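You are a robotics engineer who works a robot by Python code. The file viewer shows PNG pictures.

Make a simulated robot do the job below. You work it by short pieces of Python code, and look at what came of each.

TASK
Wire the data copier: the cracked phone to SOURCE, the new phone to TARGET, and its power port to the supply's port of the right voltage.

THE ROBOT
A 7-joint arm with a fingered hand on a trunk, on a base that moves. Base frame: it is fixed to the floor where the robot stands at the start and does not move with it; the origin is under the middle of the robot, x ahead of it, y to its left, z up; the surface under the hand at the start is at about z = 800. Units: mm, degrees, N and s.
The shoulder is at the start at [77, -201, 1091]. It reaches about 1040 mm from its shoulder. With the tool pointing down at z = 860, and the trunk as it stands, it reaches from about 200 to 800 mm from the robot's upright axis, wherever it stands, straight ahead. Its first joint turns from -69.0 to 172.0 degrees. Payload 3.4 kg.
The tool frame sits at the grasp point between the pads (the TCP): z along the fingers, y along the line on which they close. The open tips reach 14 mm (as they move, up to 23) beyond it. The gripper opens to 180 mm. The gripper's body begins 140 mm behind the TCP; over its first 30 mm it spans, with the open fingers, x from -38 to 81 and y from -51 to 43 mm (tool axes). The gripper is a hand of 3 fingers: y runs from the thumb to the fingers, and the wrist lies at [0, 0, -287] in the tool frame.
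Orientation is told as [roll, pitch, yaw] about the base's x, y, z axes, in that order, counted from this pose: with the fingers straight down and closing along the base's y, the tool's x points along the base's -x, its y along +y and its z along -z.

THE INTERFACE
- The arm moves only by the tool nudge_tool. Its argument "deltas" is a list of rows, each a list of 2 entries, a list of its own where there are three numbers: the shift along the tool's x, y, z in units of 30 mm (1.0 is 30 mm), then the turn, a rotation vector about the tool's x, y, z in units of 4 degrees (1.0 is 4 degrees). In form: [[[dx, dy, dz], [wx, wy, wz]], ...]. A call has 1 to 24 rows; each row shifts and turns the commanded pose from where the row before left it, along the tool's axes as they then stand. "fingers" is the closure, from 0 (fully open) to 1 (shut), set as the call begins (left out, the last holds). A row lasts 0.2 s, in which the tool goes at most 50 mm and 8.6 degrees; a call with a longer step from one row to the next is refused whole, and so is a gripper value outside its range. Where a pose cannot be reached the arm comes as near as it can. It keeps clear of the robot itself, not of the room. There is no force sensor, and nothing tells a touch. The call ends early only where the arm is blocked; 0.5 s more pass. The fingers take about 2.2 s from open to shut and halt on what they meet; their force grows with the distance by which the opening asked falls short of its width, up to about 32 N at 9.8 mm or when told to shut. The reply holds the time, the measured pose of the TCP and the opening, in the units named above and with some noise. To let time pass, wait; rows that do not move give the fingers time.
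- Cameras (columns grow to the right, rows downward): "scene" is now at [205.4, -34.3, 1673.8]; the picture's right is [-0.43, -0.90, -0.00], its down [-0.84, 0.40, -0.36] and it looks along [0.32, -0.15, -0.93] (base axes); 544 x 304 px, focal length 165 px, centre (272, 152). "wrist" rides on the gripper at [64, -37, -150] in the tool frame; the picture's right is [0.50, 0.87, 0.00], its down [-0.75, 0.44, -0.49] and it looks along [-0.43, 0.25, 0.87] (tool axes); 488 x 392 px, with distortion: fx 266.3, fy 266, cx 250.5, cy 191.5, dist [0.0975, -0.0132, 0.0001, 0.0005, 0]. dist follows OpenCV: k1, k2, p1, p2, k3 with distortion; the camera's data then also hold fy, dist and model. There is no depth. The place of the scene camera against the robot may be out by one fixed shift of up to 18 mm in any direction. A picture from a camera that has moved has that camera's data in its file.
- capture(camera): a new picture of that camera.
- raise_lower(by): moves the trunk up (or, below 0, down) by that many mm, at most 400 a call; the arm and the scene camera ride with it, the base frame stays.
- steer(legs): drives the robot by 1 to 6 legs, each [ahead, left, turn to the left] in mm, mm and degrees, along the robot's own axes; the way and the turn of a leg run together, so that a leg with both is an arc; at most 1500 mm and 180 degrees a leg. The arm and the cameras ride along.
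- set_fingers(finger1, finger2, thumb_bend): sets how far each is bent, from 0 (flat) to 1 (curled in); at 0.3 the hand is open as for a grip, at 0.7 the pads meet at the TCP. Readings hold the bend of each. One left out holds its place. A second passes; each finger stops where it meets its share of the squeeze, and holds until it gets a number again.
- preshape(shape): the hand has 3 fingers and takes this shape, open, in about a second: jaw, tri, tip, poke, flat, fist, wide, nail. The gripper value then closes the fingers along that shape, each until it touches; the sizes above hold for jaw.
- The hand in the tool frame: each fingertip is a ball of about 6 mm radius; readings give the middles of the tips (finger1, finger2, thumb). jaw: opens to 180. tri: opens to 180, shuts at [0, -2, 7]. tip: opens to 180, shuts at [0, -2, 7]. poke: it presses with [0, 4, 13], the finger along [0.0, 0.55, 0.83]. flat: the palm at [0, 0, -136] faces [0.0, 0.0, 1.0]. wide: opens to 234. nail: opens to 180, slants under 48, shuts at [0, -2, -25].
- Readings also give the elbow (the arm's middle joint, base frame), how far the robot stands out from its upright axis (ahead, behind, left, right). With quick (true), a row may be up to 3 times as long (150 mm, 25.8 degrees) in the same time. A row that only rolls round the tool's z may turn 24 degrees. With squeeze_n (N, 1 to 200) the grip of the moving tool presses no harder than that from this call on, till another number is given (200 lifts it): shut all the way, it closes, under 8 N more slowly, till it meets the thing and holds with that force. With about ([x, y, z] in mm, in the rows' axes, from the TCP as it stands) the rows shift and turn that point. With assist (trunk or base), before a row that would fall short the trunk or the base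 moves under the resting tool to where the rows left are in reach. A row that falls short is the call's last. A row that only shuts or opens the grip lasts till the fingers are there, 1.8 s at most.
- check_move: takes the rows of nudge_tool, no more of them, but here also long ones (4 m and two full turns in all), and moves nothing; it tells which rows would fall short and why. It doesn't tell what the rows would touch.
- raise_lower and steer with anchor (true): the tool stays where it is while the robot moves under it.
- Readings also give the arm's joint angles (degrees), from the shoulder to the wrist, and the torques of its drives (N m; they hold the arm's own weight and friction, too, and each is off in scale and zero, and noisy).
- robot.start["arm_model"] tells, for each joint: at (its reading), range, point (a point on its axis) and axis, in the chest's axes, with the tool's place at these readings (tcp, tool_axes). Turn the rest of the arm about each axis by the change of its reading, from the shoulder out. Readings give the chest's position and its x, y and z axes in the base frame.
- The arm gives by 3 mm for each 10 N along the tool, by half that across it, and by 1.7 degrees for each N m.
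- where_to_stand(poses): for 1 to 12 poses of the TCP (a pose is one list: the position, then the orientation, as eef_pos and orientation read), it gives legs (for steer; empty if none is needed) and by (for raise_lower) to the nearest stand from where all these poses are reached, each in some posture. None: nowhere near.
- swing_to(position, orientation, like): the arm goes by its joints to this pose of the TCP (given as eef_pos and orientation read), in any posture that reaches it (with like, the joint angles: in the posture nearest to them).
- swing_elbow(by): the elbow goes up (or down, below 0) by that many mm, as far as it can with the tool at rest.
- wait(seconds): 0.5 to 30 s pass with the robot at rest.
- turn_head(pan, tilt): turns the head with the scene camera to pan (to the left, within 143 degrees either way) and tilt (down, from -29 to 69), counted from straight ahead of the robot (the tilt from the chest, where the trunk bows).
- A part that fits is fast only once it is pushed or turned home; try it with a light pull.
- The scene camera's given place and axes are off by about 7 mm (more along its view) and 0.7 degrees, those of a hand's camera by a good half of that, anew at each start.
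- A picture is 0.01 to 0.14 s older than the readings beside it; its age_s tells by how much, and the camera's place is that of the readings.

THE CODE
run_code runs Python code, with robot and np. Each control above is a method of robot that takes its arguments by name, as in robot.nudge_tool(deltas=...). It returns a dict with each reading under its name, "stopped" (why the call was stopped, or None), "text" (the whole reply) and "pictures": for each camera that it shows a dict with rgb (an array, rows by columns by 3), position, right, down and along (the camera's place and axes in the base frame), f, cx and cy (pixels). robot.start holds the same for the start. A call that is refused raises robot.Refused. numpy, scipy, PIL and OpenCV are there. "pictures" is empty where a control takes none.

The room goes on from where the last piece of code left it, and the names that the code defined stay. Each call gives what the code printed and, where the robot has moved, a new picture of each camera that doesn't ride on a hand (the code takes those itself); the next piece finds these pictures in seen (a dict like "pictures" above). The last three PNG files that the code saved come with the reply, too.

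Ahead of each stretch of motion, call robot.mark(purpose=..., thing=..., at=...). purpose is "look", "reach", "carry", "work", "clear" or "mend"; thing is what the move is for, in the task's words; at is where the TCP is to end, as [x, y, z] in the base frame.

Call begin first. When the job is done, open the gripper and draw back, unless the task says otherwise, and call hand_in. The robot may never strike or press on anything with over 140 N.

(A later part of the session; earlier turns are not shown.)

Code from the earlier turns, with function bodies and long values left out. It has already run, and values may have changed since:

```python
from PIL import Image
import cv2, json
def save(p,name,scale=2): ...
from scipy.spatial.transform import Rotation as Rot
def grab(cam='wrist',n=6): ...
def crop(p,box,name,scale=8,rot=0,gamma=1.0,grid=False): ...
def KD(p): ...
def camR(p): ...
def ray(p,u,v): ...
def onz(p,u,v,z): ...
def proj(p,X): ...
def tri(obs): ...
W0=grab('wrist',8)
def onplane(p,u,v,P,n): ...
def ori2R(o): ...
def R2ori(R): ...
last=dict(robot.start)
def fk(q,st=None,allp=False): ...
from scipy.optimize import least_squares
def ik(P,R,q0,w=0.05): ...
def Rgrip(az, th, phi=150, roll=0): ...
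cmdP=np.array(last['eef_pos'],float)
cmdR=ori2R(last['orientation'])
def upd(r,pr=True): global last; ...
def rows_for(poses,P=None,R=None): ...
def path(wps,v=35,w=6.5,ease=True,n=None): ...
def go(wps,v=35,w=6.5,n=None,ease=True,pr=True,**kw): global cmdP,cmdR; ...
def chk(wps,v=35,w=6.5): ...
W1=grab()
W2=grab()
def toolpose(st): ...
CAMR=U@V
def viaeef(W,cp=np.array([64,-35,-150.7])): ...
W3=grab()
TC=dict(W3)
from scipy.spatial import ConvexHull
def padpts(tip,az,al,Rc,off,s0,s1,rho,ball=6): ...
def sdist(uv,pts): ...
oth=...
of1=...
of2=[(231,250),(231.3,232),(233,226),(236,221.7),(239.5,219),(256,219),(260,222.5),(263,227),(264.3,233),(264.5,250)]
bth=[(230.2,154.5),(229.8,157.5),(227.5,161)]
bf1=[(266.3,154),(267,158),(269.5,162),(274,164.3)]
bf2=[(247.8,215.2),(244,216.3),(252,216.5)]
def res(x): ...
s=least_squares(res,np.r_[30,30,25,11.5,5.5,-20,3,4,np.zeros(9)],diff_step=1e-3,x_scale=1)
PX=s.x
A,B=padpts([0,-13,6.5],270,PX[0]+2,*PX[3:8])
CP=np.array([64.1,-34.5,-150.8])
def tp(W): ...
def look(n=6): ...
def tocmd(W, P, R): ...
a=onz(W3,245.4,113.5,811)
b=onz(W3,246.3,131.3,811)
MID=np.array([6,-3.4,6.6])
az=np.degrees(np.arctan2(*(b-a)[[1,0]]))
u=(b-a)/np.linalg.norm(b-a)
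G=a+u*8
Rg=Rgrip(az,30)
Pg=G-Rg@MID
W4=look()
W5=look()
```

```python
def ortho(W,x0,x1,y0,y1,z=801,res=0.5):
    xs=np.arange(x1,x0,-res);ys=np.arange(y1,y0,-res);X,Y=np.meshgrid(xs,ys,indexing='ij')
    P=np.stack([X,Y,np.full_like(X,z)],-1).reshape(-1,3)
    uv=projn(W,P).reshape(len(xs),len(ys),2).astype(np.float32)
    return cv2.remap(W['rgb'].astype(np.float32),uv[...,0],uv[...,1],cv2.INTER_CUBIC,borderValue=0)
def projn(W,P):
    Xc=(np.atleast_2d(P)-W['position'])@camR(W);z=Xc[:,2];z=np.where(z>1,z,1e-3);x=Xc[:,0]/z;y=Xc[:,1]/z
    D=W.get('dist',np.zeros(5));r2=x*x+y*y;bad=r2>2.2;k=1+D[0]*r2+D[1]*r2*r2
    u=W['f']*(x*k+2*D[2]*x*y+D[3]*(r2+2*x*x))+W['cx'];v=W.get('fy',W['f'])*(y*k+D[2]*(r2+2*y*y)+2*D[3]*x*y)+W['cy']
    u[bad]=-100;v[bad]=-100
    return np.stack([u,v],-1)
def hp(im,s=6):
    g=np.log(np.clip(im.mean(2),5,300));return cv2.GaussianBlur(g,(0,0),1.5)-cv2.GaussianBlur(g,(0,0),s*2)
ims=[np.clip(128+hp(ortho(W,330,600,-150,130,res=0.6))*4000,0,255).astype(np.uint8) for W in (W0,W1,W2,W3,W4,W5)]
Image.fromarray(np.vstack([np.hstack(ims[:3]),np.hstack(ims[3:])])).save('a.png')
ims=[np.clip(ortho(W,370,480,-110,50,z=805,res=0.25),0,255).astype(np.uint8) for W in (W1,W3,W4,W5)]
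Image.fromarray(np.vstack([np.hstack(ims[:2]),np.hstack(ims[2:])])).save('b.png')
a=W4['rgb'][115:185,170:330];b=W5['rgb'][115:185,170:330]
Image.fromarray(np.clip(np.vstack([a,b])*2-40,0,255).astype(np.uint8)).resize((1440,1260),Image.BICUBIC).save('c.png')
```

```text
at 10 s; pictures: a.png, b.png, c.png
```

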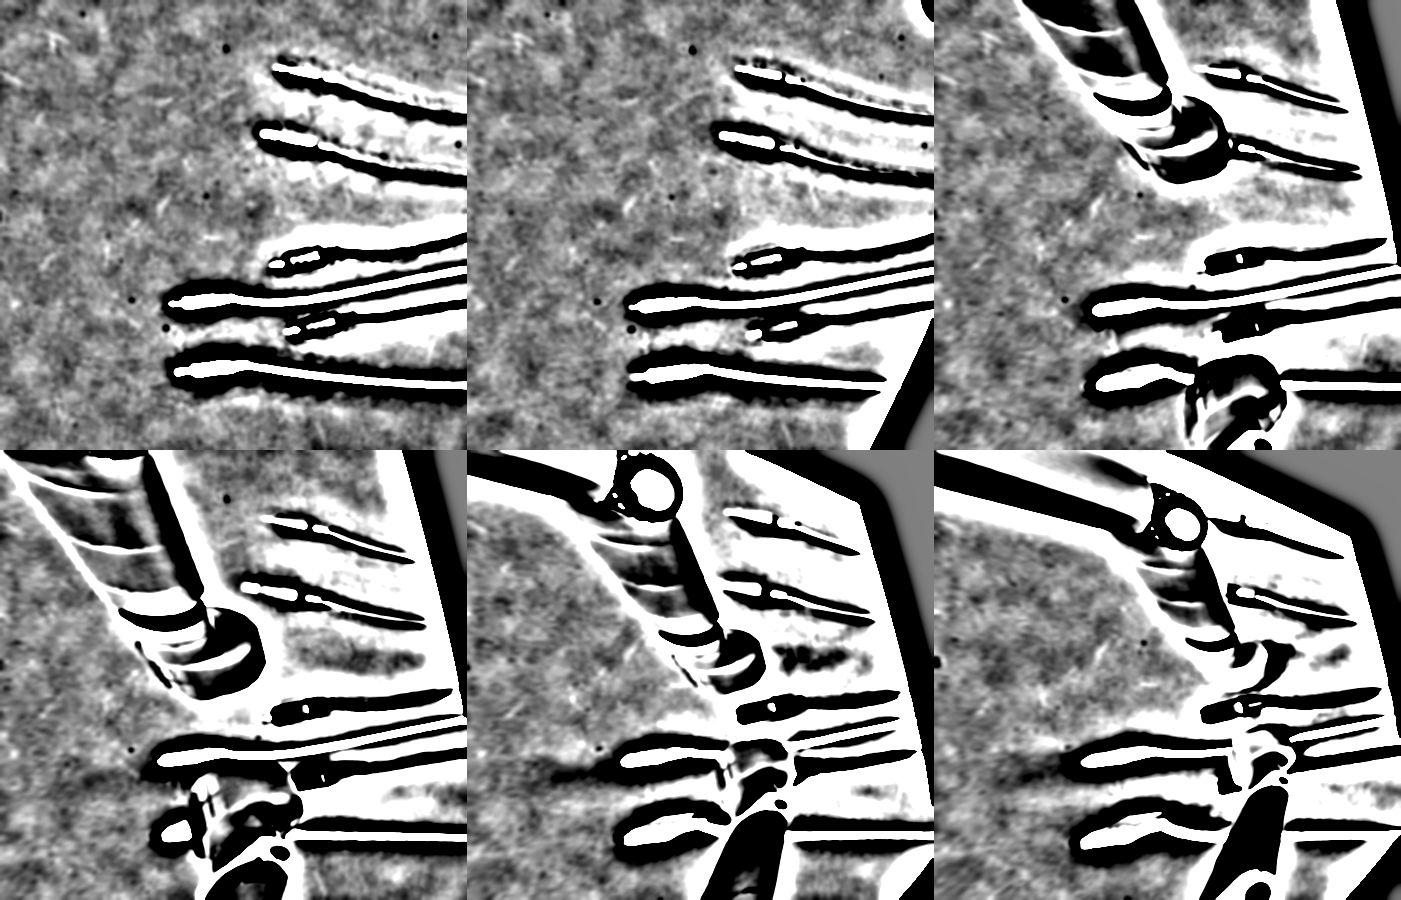

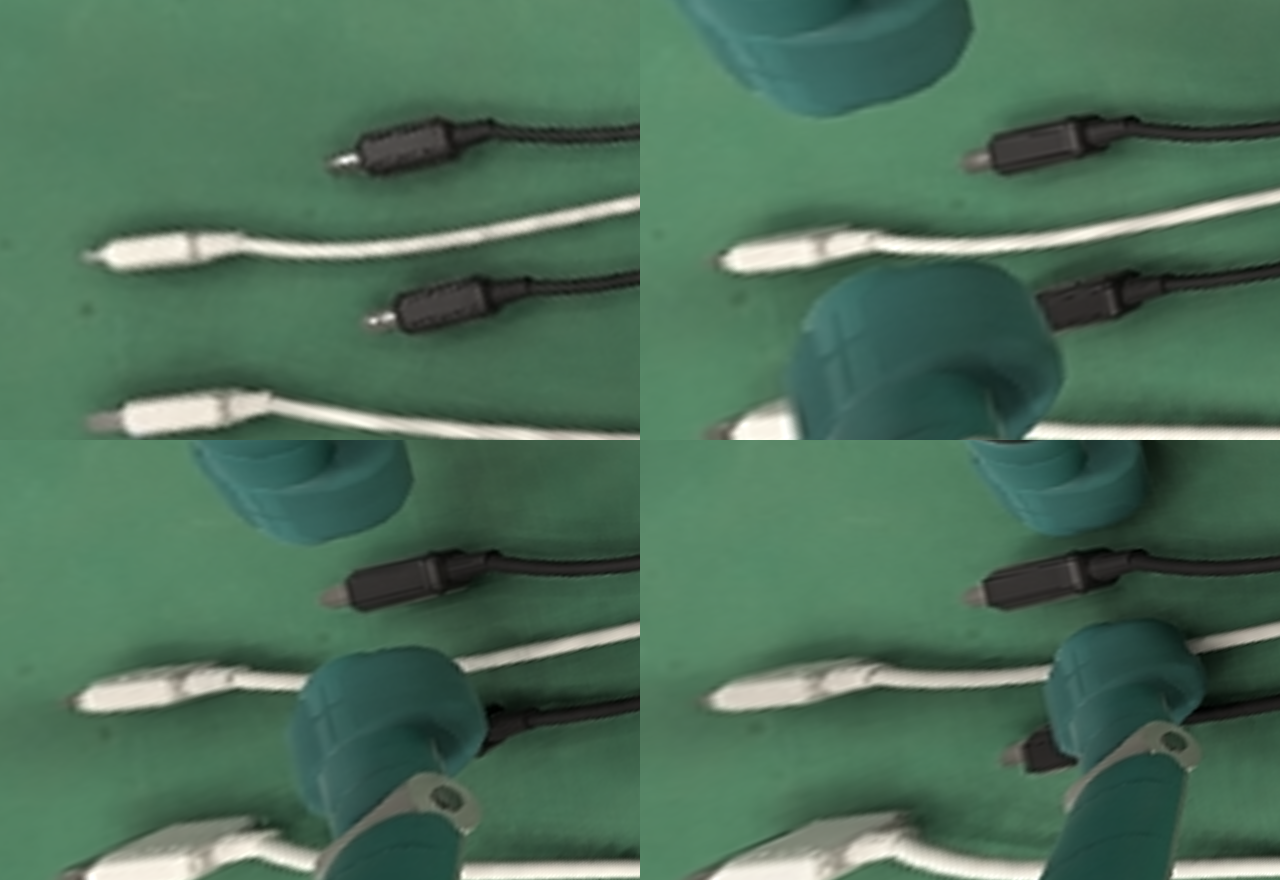

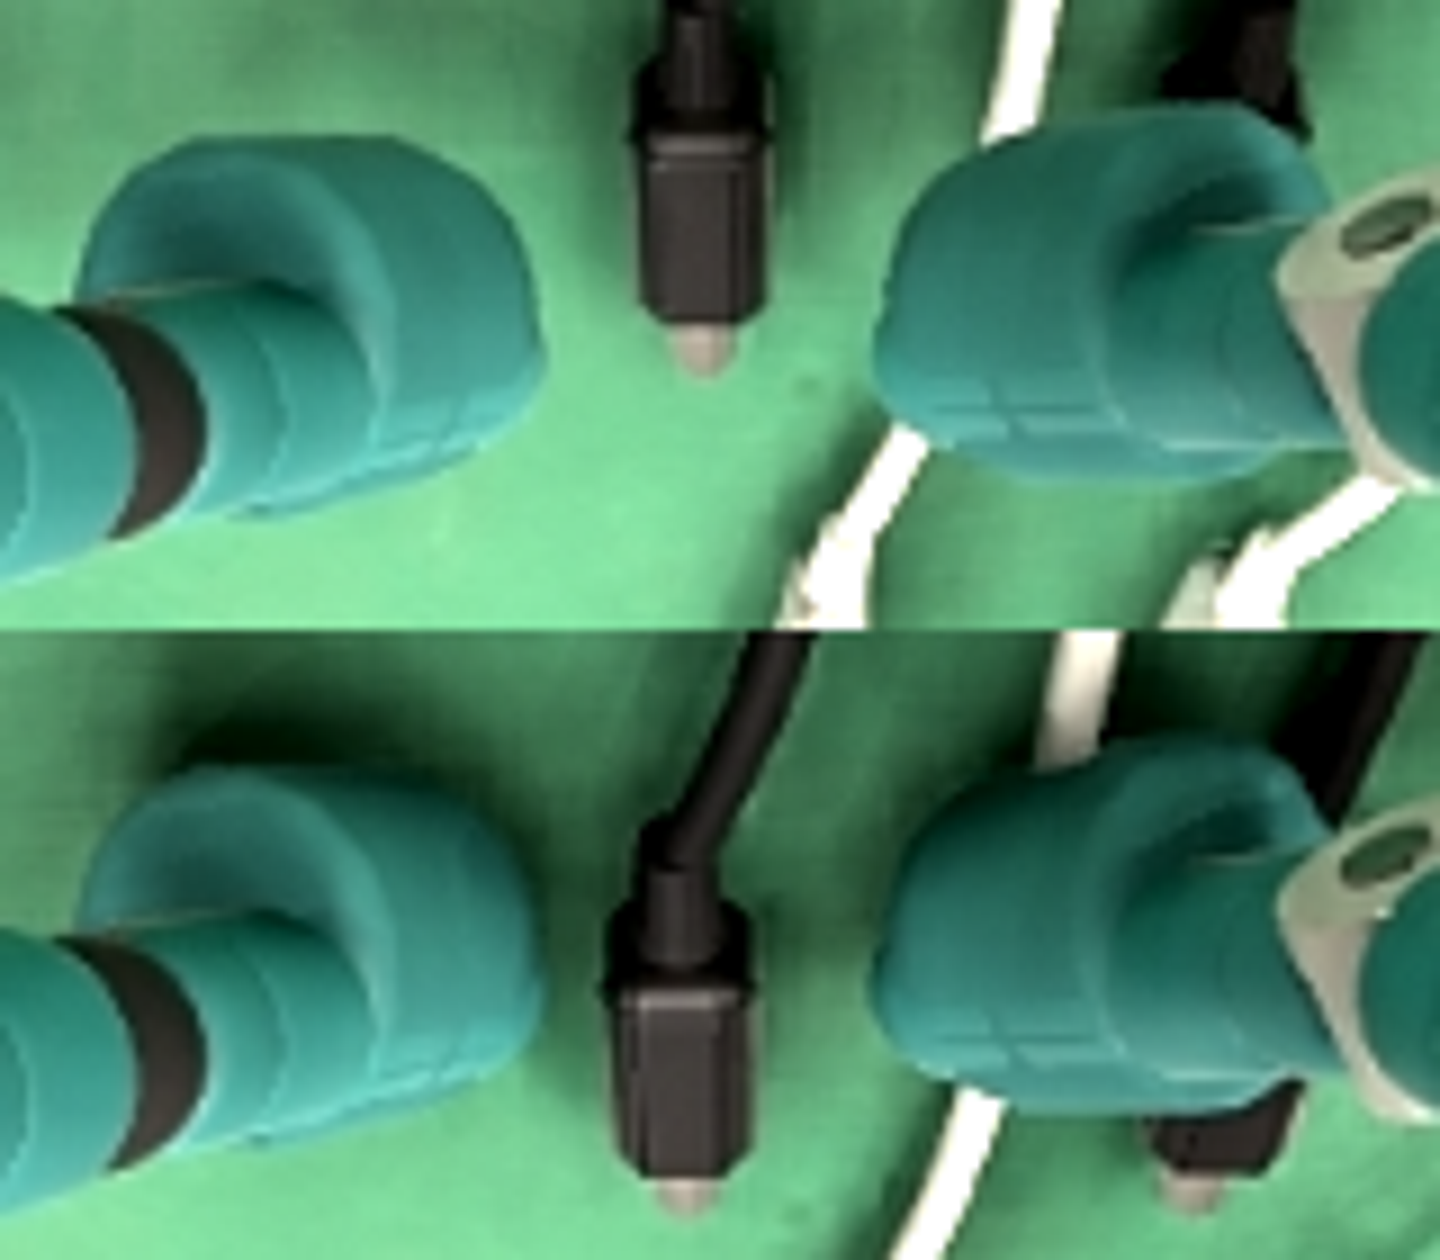

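```python
def matmask(W,er=4):
    a=cv2.GaussianBlur(W['rgb'].astype(np.float32),(0,0),0.7);r,g,b=a[...,0],a[...,1],a[...,2]
    m=(g>r*1.18)&(g>b*1.12)&(g<r*2.1)&(g>55)&(b<r*1.45)
    m[:2]=0;m[-2:]=0;m[:,:2]=0;m[:,-2:]=0
    return cv2.erode(m.astype(np.uint8),np.ones((2*er+1,2*er+1),np.uint8))
GX0,GX1,GY0,GY1,GRES=300,700,-320,300,0.8
_xs=np.arange(GX1,GX0,-GRES);_ys=np.arange(GY1,GY0,-GRES);_X,_Y=np.meshgrid(_xs,_ys,indexing='ij')
def orthoT(W,z):
    uv=projn(W,np.stack([_X,_Y,np.full_like(_X,z)],-1).reshape(-1,3)).reshape(len(_xs),len(_ys),2).astype(np.float32)
    if 'mask' not in W: W['mask']=matmask(W)
    g=cv2.remap(np.log(np.clip(W['rgb'][...,1]+0.5*W['rgb'][...,0],5,600)).astype(np.float32),uv[...,0],uv[...,1],cv2.INTER_CUBIC)
    m=cv2.remap(W['mask'],uv[...,0],uv[...,1],cv2.INTER_NEAREST,borderValue=0).astype(np.float32)
    ju=np.linalg.norm(np.gradient(uv,axis=0),axis=2);jv=np.linalg.norm(np.gradient(uv,axis=1),axis=2)
    m*= (np.minimum(ju,jv)>0.22)
    def nb(s): return cv2.GaussianBlur(g*m,(0,0),s)/(cv2.GaussianBlur(m,(0,0),s)+1e-6)
    h=np.clip(nb(1.3)-nb(4),-0.012,0.012)
    m=cv2.erode(m,np.ones((5,5),np.uint8))
    return (h*m).astype(np.float32),m
def matchT(A,B,hs=20,sr=8,step=20,thr=0.55):
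    (a,ma),(b,mb)=A,B;out=[]
    for i in range(hs+sr,a.shape[0]-hs-sr,step):
        for j in range(hs+sr,a.shape[1]-hs-sr,step):
            if ma[i-hs:i+hs,j-hs:j+hs].mean()<0.85 or mb[i-hs:i+hs,j-hs:j+hs].mean()<0.85: continue
            c=cv2.matchTemplate(b[i-hs-sr:i+hs+sr,j-hs-sr:j+hs+sr],a[i-hs:i+hs,j-hs:j+hs],cv2.TM_CCOEFF_NORMED)
            k,l=np.unravel_index(c.argmax(),c.shape)
            if c[k,l]<thr or k in(0,2*sr) or l in (0,2*sr): continue
            dk=0.5*(c[k-1,l]-c[k+1,l])/(c[k-1,l]-2*c[k,l]+c[k+1,l]);dl=0.5*(c[k,l-1]-c[k,l+1])/(c[k,l-1]-2*c[k,l]+c[k,l+1])
            x,y=GX1-(i-0.5)*GRES,GY1-(j-0.5)*GRES
            out.append((x,y,x-(k-sr+dk)*GRES,y-(l-sr+dl)*GRES,c[k,l]))
    return np.array(out).reshape(-1,5)
import time;t0=time.time()
VS=[W0,W1,W2,W3,W4,W5];O=[orthoT(W,801) for W in VS];M=[]
for i in range(6):
    for j in range(i+1,6):
        m=matchT(O[i],O[j])
        if len(m):
            M.append((i,j,projn(VS[i],np.c_[m[:,:2],np.full(len(m),801)]),projn(VS[j],np.c_[m[:,2:4],np.full(len(m),801)])))
            print(i,j,len(m),np.median(m[:,4]).round(2),np.median(m[:,2:4]-m[:,:2],0),np.std(m[:,2:4]-m[:,:2],0))
print(time.time()-t0)
```

```text
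0 1 329 0.74 [-0.72  1.09] [0.26 0.54]
0 2 144 0.73 [0.16 0.03] [0.46 0.67]
0 3 104 0.72 [0.09 0.1 ] [0.35 0.75]
0 4 99 0.72 [0.66 0.14] [0.39 0.49]
0 5 89 0.7 [ 1.86 -1.79] [0.3  0.88]
1 2 148 0.74 [ 0.94 -0.88] [0.53 0.54]
1 3 111 0.73 [ 0.91 -0.84] [0.4  0.61]
1 4 105 0.73 [ 1.43 -1.  ] [0.41 0.58]
1 5 93 0.71 [ 2.69 -2.82] [0.38 0.68]
2 3 108 0.84 [-0.09 -0.14] [0.16 0.23]
2 4 98 0.74 [ 0.41 -0.13] [0.29 0.77]
2 5 93 0.74 [ 1.56 -2.19] [0.24 0.5 ]
3 4 87 0.75 [ 0.44 -0.42] [0.42 1.01]
3 5 62 0.73 [ 1.72 -1.81] [0.25 0.32]
4 5 85 0.73 [ 1.12 -1.78] [0.4  1.14]
2.2887887954711914
at 10 s; pictures: none, as the robot has not moved
```

```python
ZT=801.
def und(W,uv):
    K,D=KD(W);x=cv2.undistortPoints(np.array(uv,float).reshape(-1,1,2),K,D)[:,0];return np.c_[x,np.ones(len(x))]
def setpose(W,p,R):
    if 'given' not in W: W['given']=(W['position'].copy(),camR(W))
    W['position']=p.copy();W['right'],W['down'],W['along']=R.T.copy()
def allmatches(VS,thr=0.6):
    O=[orthoT(W,ZT) for W in VS];M=[]
    for i in range(len(VS)):
        for j in range(i+1,len(VS)):
            m=matchT(O[i],O[j],thr=thr)
            if len(m)>5: M.append((i,j,und(VS[i],projn(VS[i],np.c_[m[:,:2],np.full(len(m),ZT)])),und(VS[j],projn(VS[j],np.c_[m[:,2:4],np.full(len(m),ZT)]))))
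    return M
def BA(VS,M,PT,pr=True):
    for W in VS:
        if 'given' not in W: W['given']=(W['position'].copy(),camR(W))
    n=len(VS);names=list(PT)
    X0=[tri([(VS[i],*uv) for i,uv in PT[k].items()])[0] for k in names]
    UN={k:{i:und(VS[i],uv)[0] for i,uv in PT[k].items()} for k in names}
    def poses(x): return [(W['given'][0]+x[6*i:6*i+3],W['given'][1]@Rot.from_rotvec(np.radians(x[6*i+3:6*i+6])).as_matrix()) for i,W in enumerate(VS)]
    def f(x):
        ps=poses(x);out=[];mt=x[6*n:6*n+6]
        for i,j,a,b in M:
            def hit(k,u):
                d=u@ps[k][1].T;return ps[k][0]+d*((ZT-ps[k][0][2])/d[:,2:3])
            X=0.5*(hit(i,a)+hit(j,b))
            for k,u in((i,a),(j,b)):
                c=(X-ps[k][0])@ps[k][1];out.append(((c[:,:2]/c[:,2:]-u[:,:2])*266/0.4).ravel())
        for q,k in enumerate(names):
            X=x[6*n+7+3*q:6*n+10+3*q]
            for i,u in UN[k].items():
                c=(X-ps[i][0])@ps[i][1];out.append((c[:2]/c[2]-u[:2])*266/0.3)
        for i,W in enumerate(VS):
            out.append((x[6*i:6*i+3]-W['given'][1]@mt[:3]-[0,0,x[6*n+6]])/1.2);out.append((x[6*i+3:6*i+6]-mt[3:])/0.12)
        out.append(mt/[2.5,2.5,2.5,.3,.3,.3]);out.append([x[6*n+6]/4])
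        return np.concatenate(out)
    s=least_squares(f,np.r_[np.zeros(6*n+7),np.ravel(X0)],loss='soft_l1')
    for W,(p,R) in zip(VS,poses(s.x)): setpose(W,p,R)
    if pr:
        print('rms',s.fun.std(),'mount',s.x[6*n:6*n+7])
        for i,W in enumerate(VS):
            P,R=toolpose(W['st']);p,r=tp(W)
            print(i,'vs cam',s.x[6*i:6*i+6],'vs eef',p-P,np.degrees(Rot.from_matrix(R.T@r).as_rotvec()), 'vs cmd',p-W['cmd'][0] if 'cmd' in W else '')
    return {k:s.x[6*n+7+3*q:6*n+10+3*q] for q,k in enumerate(names)}
for it in range(2):
    M=allmatches(VS);BA(VS,M,{},it==1)
```

```text
rms 0.15187112685388654 mount [-0.02  1.78  2.11  0.09  0.18 -0.31 -0.41]
0 vs cam [ 2.52  1.28 -0.84  0.15  0.33 -0.28] vs eef [ 2.74 -2.07 -1.64] [-0.11  0.23 -0.42] vs cmd 
1 vs cam [ 1.72  2.36 -1.28  0.07  0.21 -0.35] vs eef [ 3.37 -0.36 -2.18] [-0.04 -0.05 -0.38] vs cmd 
2 vs cam [-0.42  2.12  0.09  0.08  0.14 -0.32] vs eef [-0.57  1.83 -0.  ] [ 0.2   0.1  -0.27] vs cmd 
3 vs cam [-0.11  2.18 -0.21  0.04  0.17 -0.39] vs eef [-0.41  2.   -0.29] [ 0.07  0.01 -0.39] vs cmd [-1.21  2.5  -0.49]
4 vs cam [-1.29  3.04 -0.29  0.06  0.08 -0.03] vs eef [ 0.    1.37 -0.18] [ 0.03 -0.11 -0.15] vs cmd [-1.26  3.38  0.45]
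5 vs cam [-1.51  3.59  0.73  0.15  0.21 -0.38] vs eef [ 1.09  2.13 -0.39] [ 0.06  0.12 -0.46] vs cmd [-1.49  2.1   2.13]
at 10 s; pictures: none, as the robot has not moved
```

```python
from scipy.ndimage import map_coordinates
from PIL import ImageDraw
def rsec(w,h,r,n=5):
    r=min(r,w/2,h/2);o=[]
    for sx,sy,a0 in((1,1,0),(-1,1,90),(-1,-1,180),(1,-1,270)):
        for a in np.radians(a0+np.linspace(0,90,n)): o.append((sx*(w/2-r)+r*np.cos(a),sy*(h/2-r)+r*np.sin(a)))
    return np.array(o)
def prism(x0,x1,w,h,r,ch=0):
    o=[]
    for x,d in((x0,ch),(x0+ch*0.3,ch*0.3),(x0+ch,0),(x1-ch,0),(x1-ch*0.3,ch*0.3),(x1,ch)):
        s=rsec(w-2*d,h-2*d,max(r-d,0.05));o.append(np.c_[np.full(len(s),x),s])
    return np.vstack(o)
# plug frame: origin at the front face of the body, x toward the tip, y wide side, z thin side
def plugparts(d):
    L,w,h,r,l,mw,mh,mr=d
    c1=rsec(min(h*0.75,7),min(h*0.75,7),9);c2=rsec(5,5,9)
    return [prism(-L,0,w,h,r,1.0),prism(0,l,mw,mh,mr,0.3),np.vstack([np.c_[np.full(len(c1),-L),c1],np.c_[np.full(len(c2),-L-9),c2]])]
def poseR(az,pit,roll): return Rot.from_euler('ZYX',[az,-pit,roll],degrees=True).as_matrix()
def hulls(W,parts,p,R):
    o=[]
    for A in parts:
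        uv=projn(W,A@R.T+p);h=ConvexHull(uv);o.append((uv[h.vertices],h.equations))
    return o
def isteal(c): return (c[...,1]>c[...,0]*1.25)&(c[...,2]>c[...,1]*0.86)&(c[...,2]<c[...,1]*1.15)
def edgepts(W,H,sr=1.8,use=(0,1),teal=True,ming=5):
    out=[];img=W['rgb']
    for k in use:
        V=H[k][0];V2=np.vstack([V,V[:1]]);s=np.r_[0,np.cumsum(np.linalg.norm(np.diff(V2,axis=0),axis=1))]
        ss=np.arange(0,s[-1],0.8);pts=np.c_[np.interp(ss,s,V2[:,0]),np.interp(ss,s,V2[:,1])]
        for p in pts:
            if any((H[j][1][:,:2]@p+H[j][1][:,2]).max()<1.2 for j in range(len(H)) if j!=k): continue
            e=H[k][1];n=e[(e[:,:2]@p+e[:,2]).argmax(),:2]
            t=np.arange(-sr-0.5,sr+1.51,0.1);q=p+np.outer(t,n)
            c=np.stack([map_coordinates(img[...,ch],[q[:,1],q[:,0]],order=1,mode='nearest') for ch in range(3)],-1)
            if teal and isteal(c[-12:]).any(): continue
            g=np.linalg.norm(c[10:]-c[:-10],axis=1);tt=(t[10:]+t[:-10])/2;ok=np.abs(tt)<=sr;g=g[ok];tt=tt[ok];i=g.argmax()
            if g[i]<ming or i in(0,len(g)-1): continue
            wv=np.clip(g-0.75*g[i],0,None)*(np.abs(tt-tt[i])<0.9)
            out.append((k,*(p+n*(wv@tt)/wv.sum())))
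    return np.array(out).reshape(-1,3)
def fitplug(Ws,x,d,sx,sd=None,it=4,sr=1.8,pr=True,**kw):
    # x: px,py,pz,az,pitch,roll ; sx, sd prior sigmas
    x0=np.r_[x,d].astype(float);sg=np.r_[sx,sd if sd is not None else np.full(8,1e-3)];y=x0.copy()
    for _ in range(it):
        E=[edgepts(W,hulls(W,plugparts(y[6:]),y[:3],poseR(*y[3:6])),sr=sr,**kw) for W in Ws]
        def f(z):
            y=x0+z*sg;o=[];pp=plugparts(y[6:])[:2]
            for W,e in zip(Ws,E):
                H=hulls(W,pp,y[:3],poseR(*y[3:6]))
                for k in(0,1):
                    q=e[e[:,0]==k,1:];o.append((q@H[k][1][:,:2].T+H[k][1][:,2]).max(1)/0.5)
            return np.r_[np.concatenate(o),z]
        s=least_squares(f,(y-x0)/sg+1e-3,loss='soft_l1',diff_step=1e-3,max_nfev=25);y=x0+s.x*sg
    if pr: print('pose',y[:6],'dims',y[6:],'n',[len(e) for e in E],'rms',round(0.5*s.fun[:-14].std(),2))
    return y[:6],y[6:]
def showfit(items,name,half=25,sc=10,gamma=0.6,ncol=3):
    tiles=[]
    for W,x,d in items:
        R=poseR(*x[3:6]);c=projn(W,x[:3]-R[:,0]*8)[0].round().astype(int);x0,y0=c-half
        a=np.pad(W['rgb'],((99,99),(99,99),(0,0)))[y0+99:y0+99+2*half,x0+99:x0+99+2*half]
        im=Image.fromarray(((np.clip(a,0,255)/255)**gamma*255).astype(np.uint8)).resize((2*half*sc,)*2,Image.BICUBIC);dr=ImageDraw.Draw(im)
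        for V,e in hulls(W,plugparts(d)[:2],x[:3],R):
            q=(np.vstack([V,V[:1]])-[x0,y0]+0.5)*sc;dr.line(list(map(tuple,q)),fill=(255,255,0))
        tiles.append(np.array(im))
    while len(tiles)%ncol and len(tiles)>ncol: tiles.append(np.zeros_like(tiles[0]))
    Image.fromarray(np.vstack([np.hstack(tiles[i:i+ncol]) for i in range(0,len(tiles),ncol)])).save(name)
b=onz(W5,245.3,175.3,811);print(b)
xk2,dK=fitplug([W0,W1,W3,W4,W5],[b[0],b[1],806,103,0,0],[22,10,10,2,9.5,5.5,5.5,2.75],[2,2,1,3,1,1],[2,1,1,1,2,.5,.5,.01])
showfit([(W,xk2,dK) for W in (W0,W1,W3,W4,W5)],'a.png')
```

```text
[441.49 -41.36 811.  ]
pose [441.45 -41.49 806.04 103.98   1.01   0.43] dims [20.1  10.08 10.39  2.46  9.21  4.58  5.41  2.75] n [42, 49, 70, 92, 94] rms 0.49
at 10 s; pictures: a.png
```

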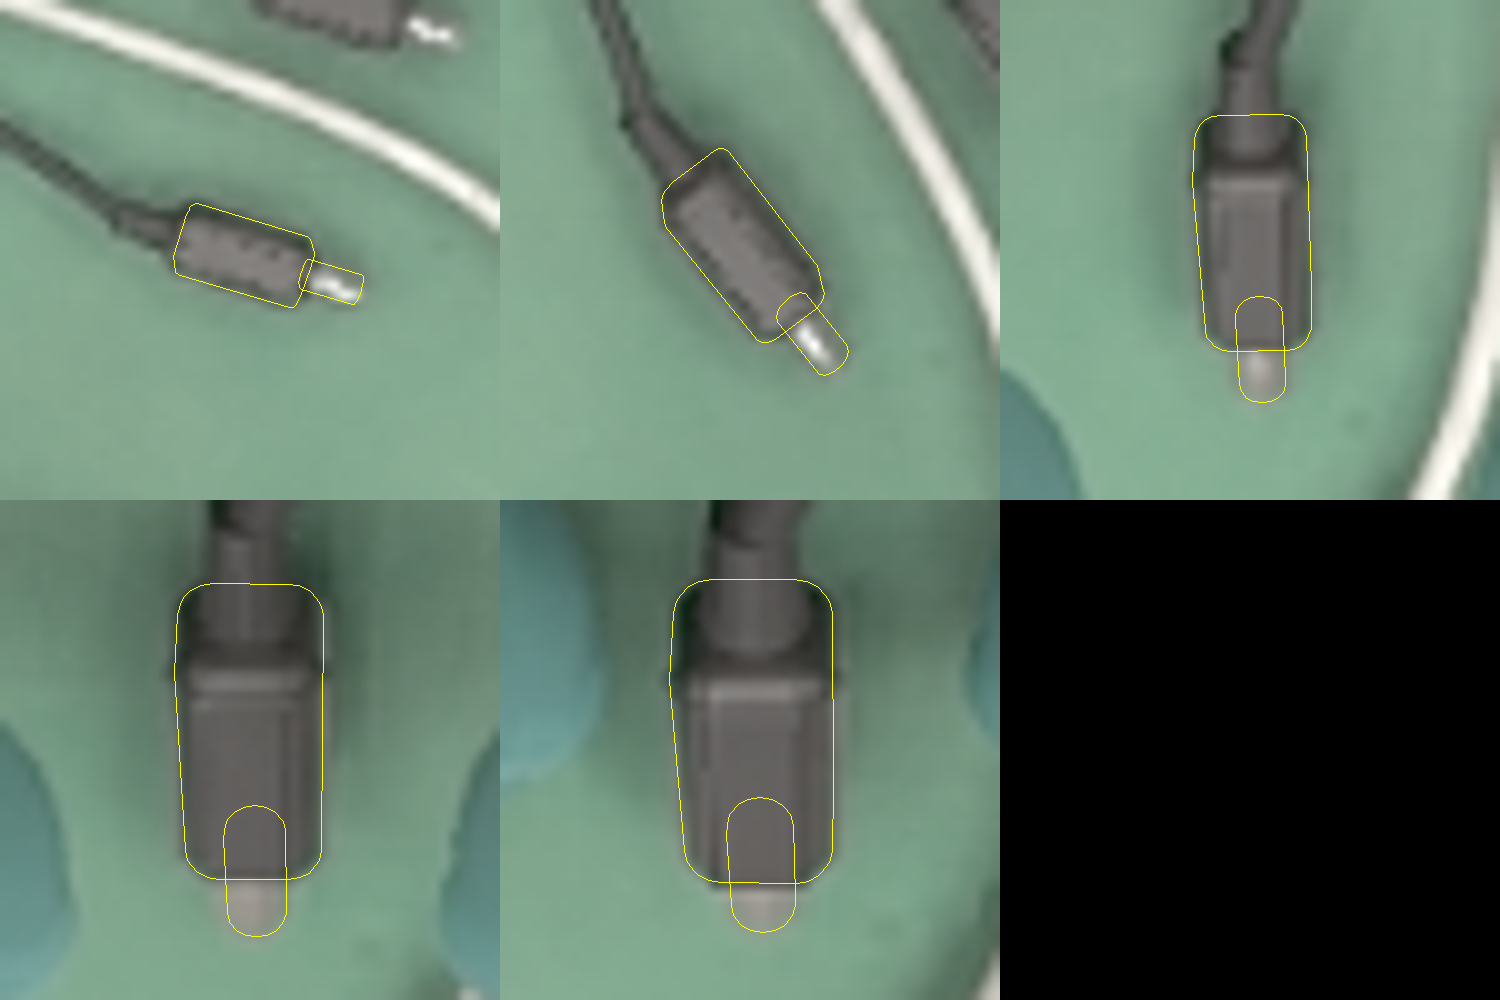

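```python
dA0=[22,16,9,2,10,12,4.5,0.3];dC0=[19,12,7,2.5,7,8.3,2.5,1.2]
sx=[3,3,2,4,1,4];sd=[2,2,1.5,1,2,.7,.5,.01]
xwA,dwA=fitplug([W0,W1,W2,W4,W5],[377.5,13,809,98,0,90],dA0,sx,sd,sr=2.2)
xwC,dwC=fitplug([W0,W1,W3,W4,W5],[418.5,20,807,96,0,90],dC0,sx,sd,sr=2.2)
xrA,drA=fitplug([W0,W1,W3,W4],[517,-37,809,79,0,90],dA0,sx,sd,sr=2.2)
xrC,drC=fitplug([W0,W1,W3,W4],[556,-43,807,80,0,90],[19,11,7,2.5,6,6.9,1.9,.5],sx,sd,sr=2.2)
showfit([(W,xwA,dwA) for W in (W0,W1,W4,W5)]+[(W,xwC,dwC) for W in (W0,W1,W4,W5)],'a.png',half=20,sc=9,ncol=4)
showfit([(W,xrA,drA) for W in (W0,W1,W3,W4)]+[(W,xrC,drC) for W in (W0,W1,W3,W4)],'b.png',half=20,sc=9,ncol=4)
P,R=tp(W5);Rp=poseR(*xk2[3:6]);print('pinch in plug frame',Rp.T@(P+R@MID-xk2[:3]),[Rp.T@(P+R@np.array(t)-xk2[:3]) for t in last['fingertips']])
```

```text
pose [377.11  12.6  809.    96.85  -0.17  89.28] dims [22.8  11.79  7.7   0.05  7.8  11.83  2.92  0.3 ] n [49, 53, 47, 67, 62] rms 0.4
pose [417.21  18.35 807.81  95.1   -0.33  84.79] dims [16.91 11.16  6.79  2.87  7.22  6.81  1.83  1.2 ] n [34, 37, 36, 39, 40] rms 0.6
pose [518.33 -33.03 805.85  74.59   1.17  75.05] dims [28.26 14.65  6.87 -0.33  9.61 11.14  1.88  0.3 ] n [46, 61, 71, 73] rms 0.93
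pose [553.81 -49.88 809.08  73.23  -1.92  60.65] dims [22.48  8.89  4.04  2.5   4.35 13.48  4.24  0.5 ] n [30, 49, 74, 97] rms 0.58
pinch in plug frame [-14.59   1.48   3.45] [array([-18.12,  19.05,   0.86]), array([82.77,  1.65, 62.13]), array([-17.38, -15.58,   2.52])]
at 10 s; pictures: a.png, b.png
```

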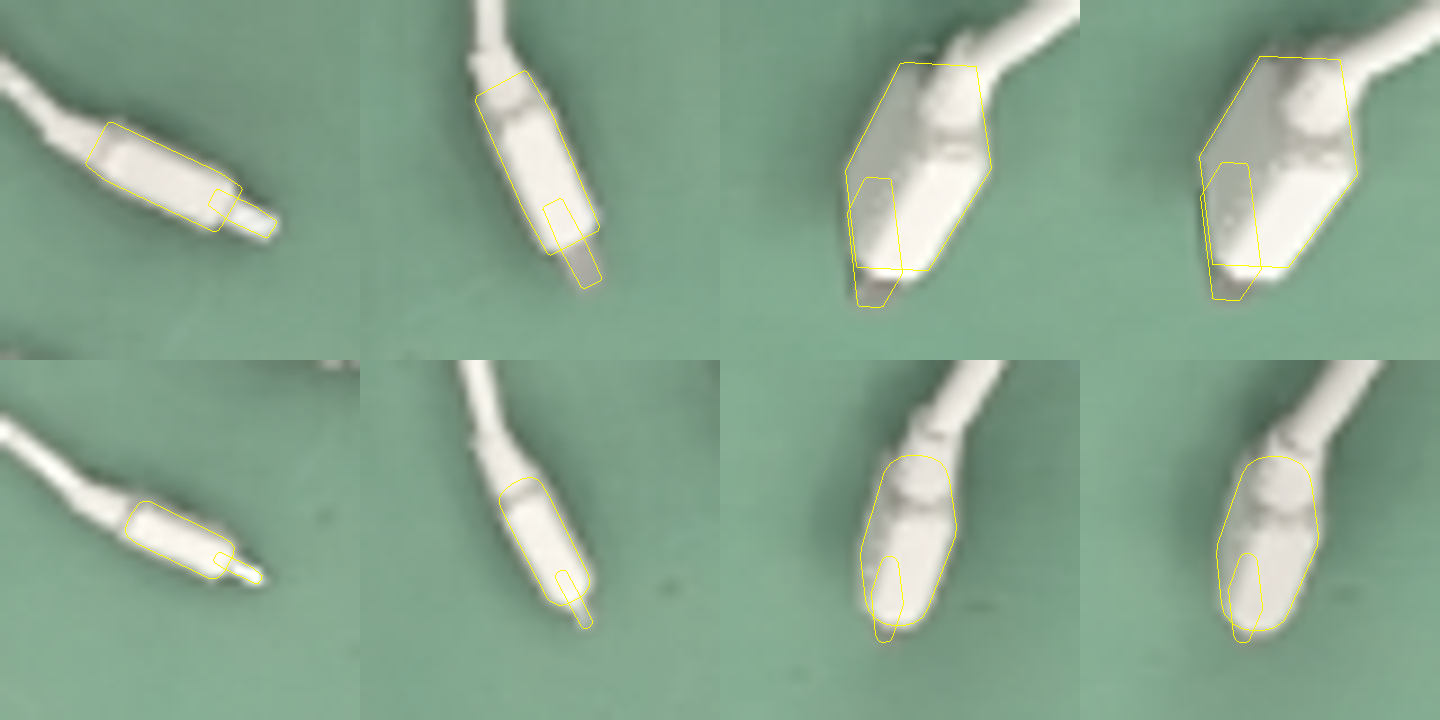

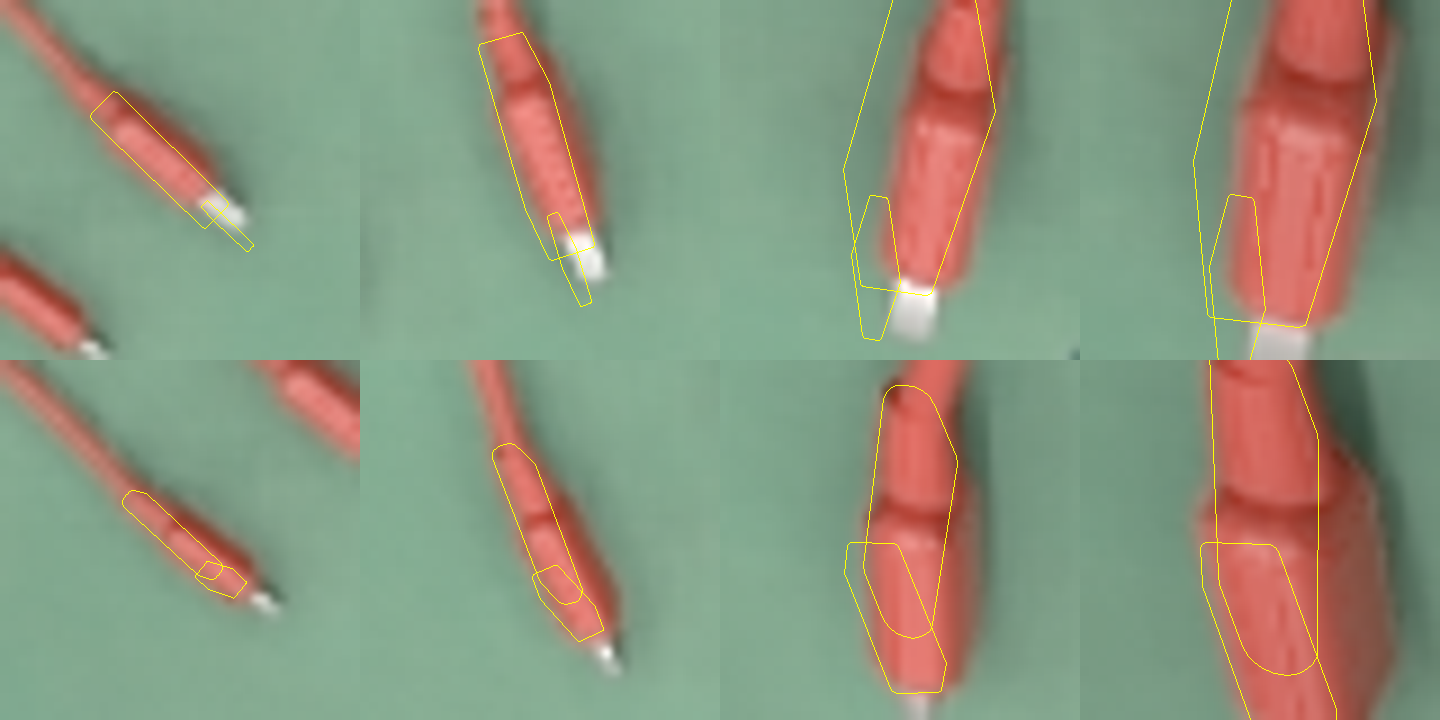

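```python
go([(cmdP+Rp@np.array([0.8,-1.6,0]),cmdR)],n=1)
r=robot.set_fingers(finger1=0.69,thumb_bend=0.69);upd(r);print(last['joint torques'],last['grip_width'])
W6=look()
crop(W6,(190,110,310,210),'b.png',12,grid=True,gamma=0.6)
```

```text
t 10.7 stop None P [443.5 -53.7 819. ] dP [-2.34  0.7   2.72] dR [ 0.27  0.11 -0.1 ] q [85.4, 56.2, -78.9, 114.7, -76.4, 71.5, 71.3] bend [0.65, 0.22, 0.64] tips [[16.4, 8.1, 7.1], [-92.1, 53.9, 2.6], [-0.3, -18.8, 7.0]]
t 12.2 stop None P [444.5 -52.6 819.2] dP [-1.34  1.8   2.92] dR [-0.07  0.04  0.22] q [85.6, 55.9, -79.0, 114.6, -76.5, 71.9, 71.2] bend [0.69, 0.22, 0.66] tips [[8.8, -0.1, 8.4], [-92.1, 53.9, 2.6], [-0.2, -15.8, 7.7]]
[17.73, 2.9, 7.9, 0.76, 0.91, -0.12, 0.16] 3.8
at 12 s; pictures: scene, b.png
```

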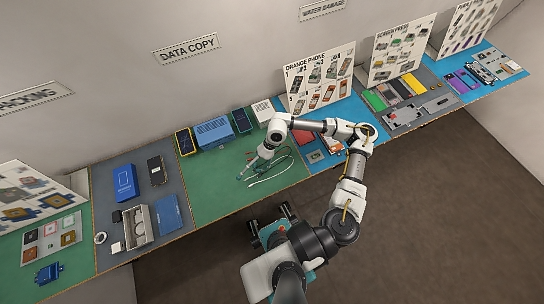

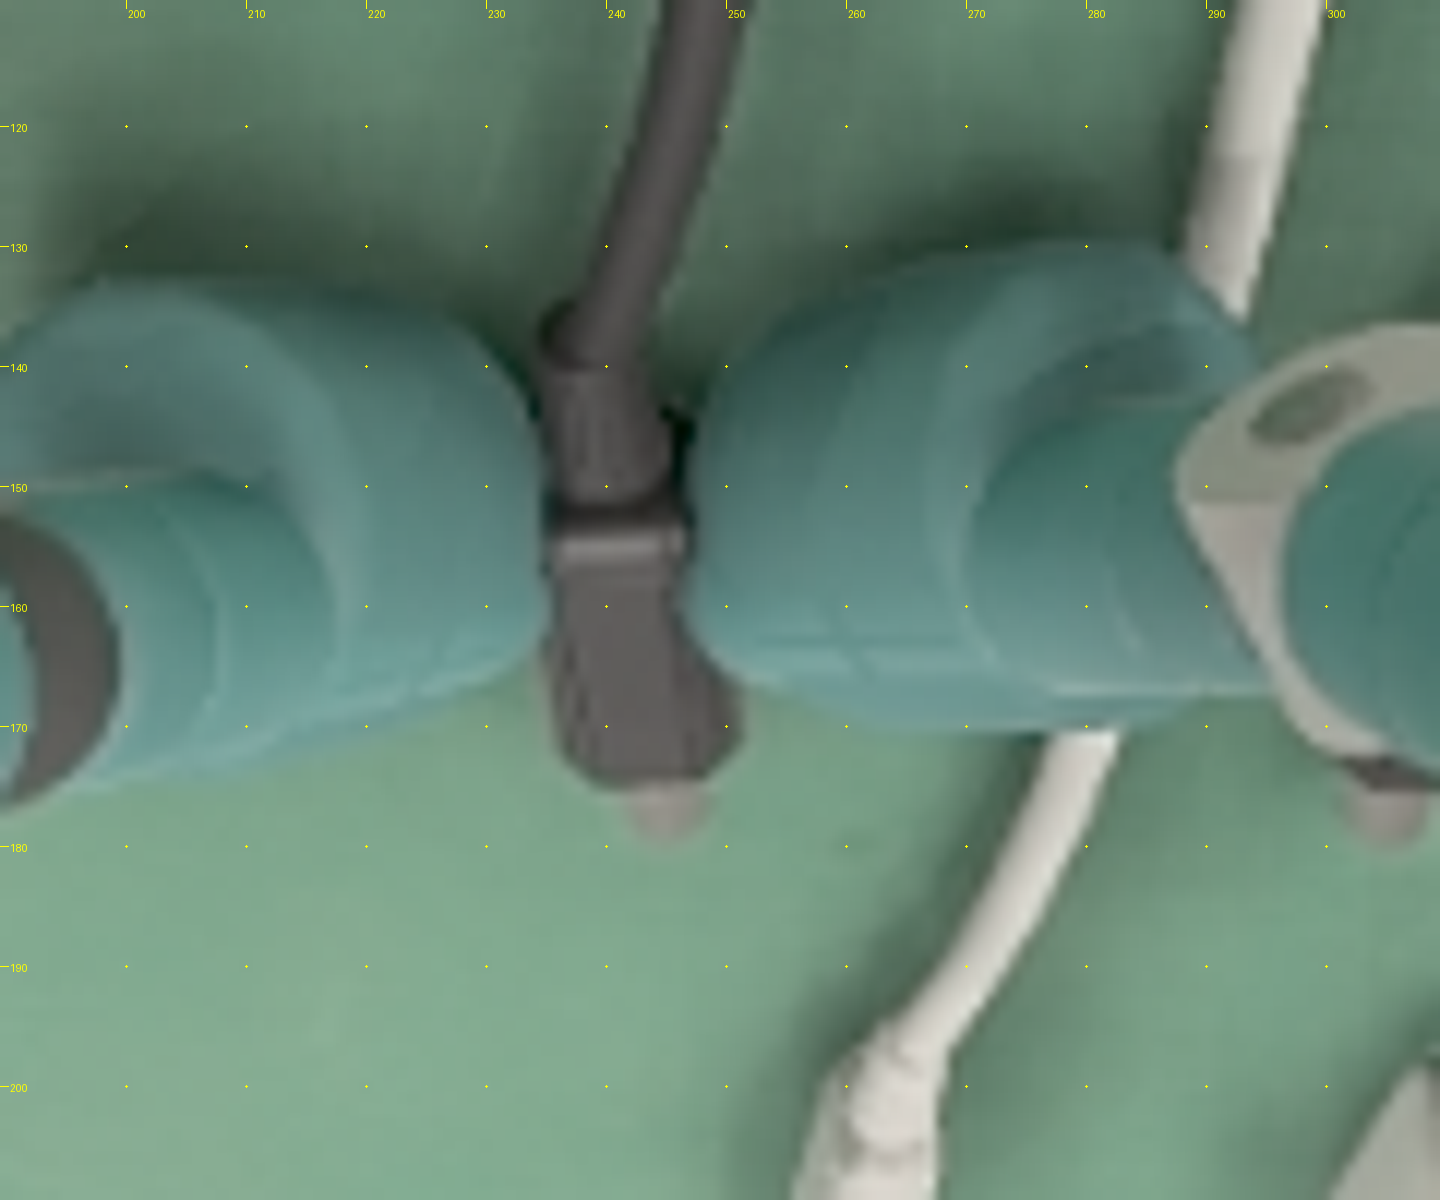

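```python
crop(W1,(20,40,120,120),'a.png',12,grid=True,gamma=0.6)
crop(W1,(380,45,480,125),'b.png',12,grid=True,gamma=0.6)
crop(W0,(215,255,285,325),'c.png',12,grid=True,gamma=0.6)
print(proj(TC,W1['st']['fingertips']))
```

```text
[[398.29  88.5 ]
 [248.33 275.56]
 [ 95.09  88.2 ]]
at 12 s; pictures: a.png, b.png, c.png
```

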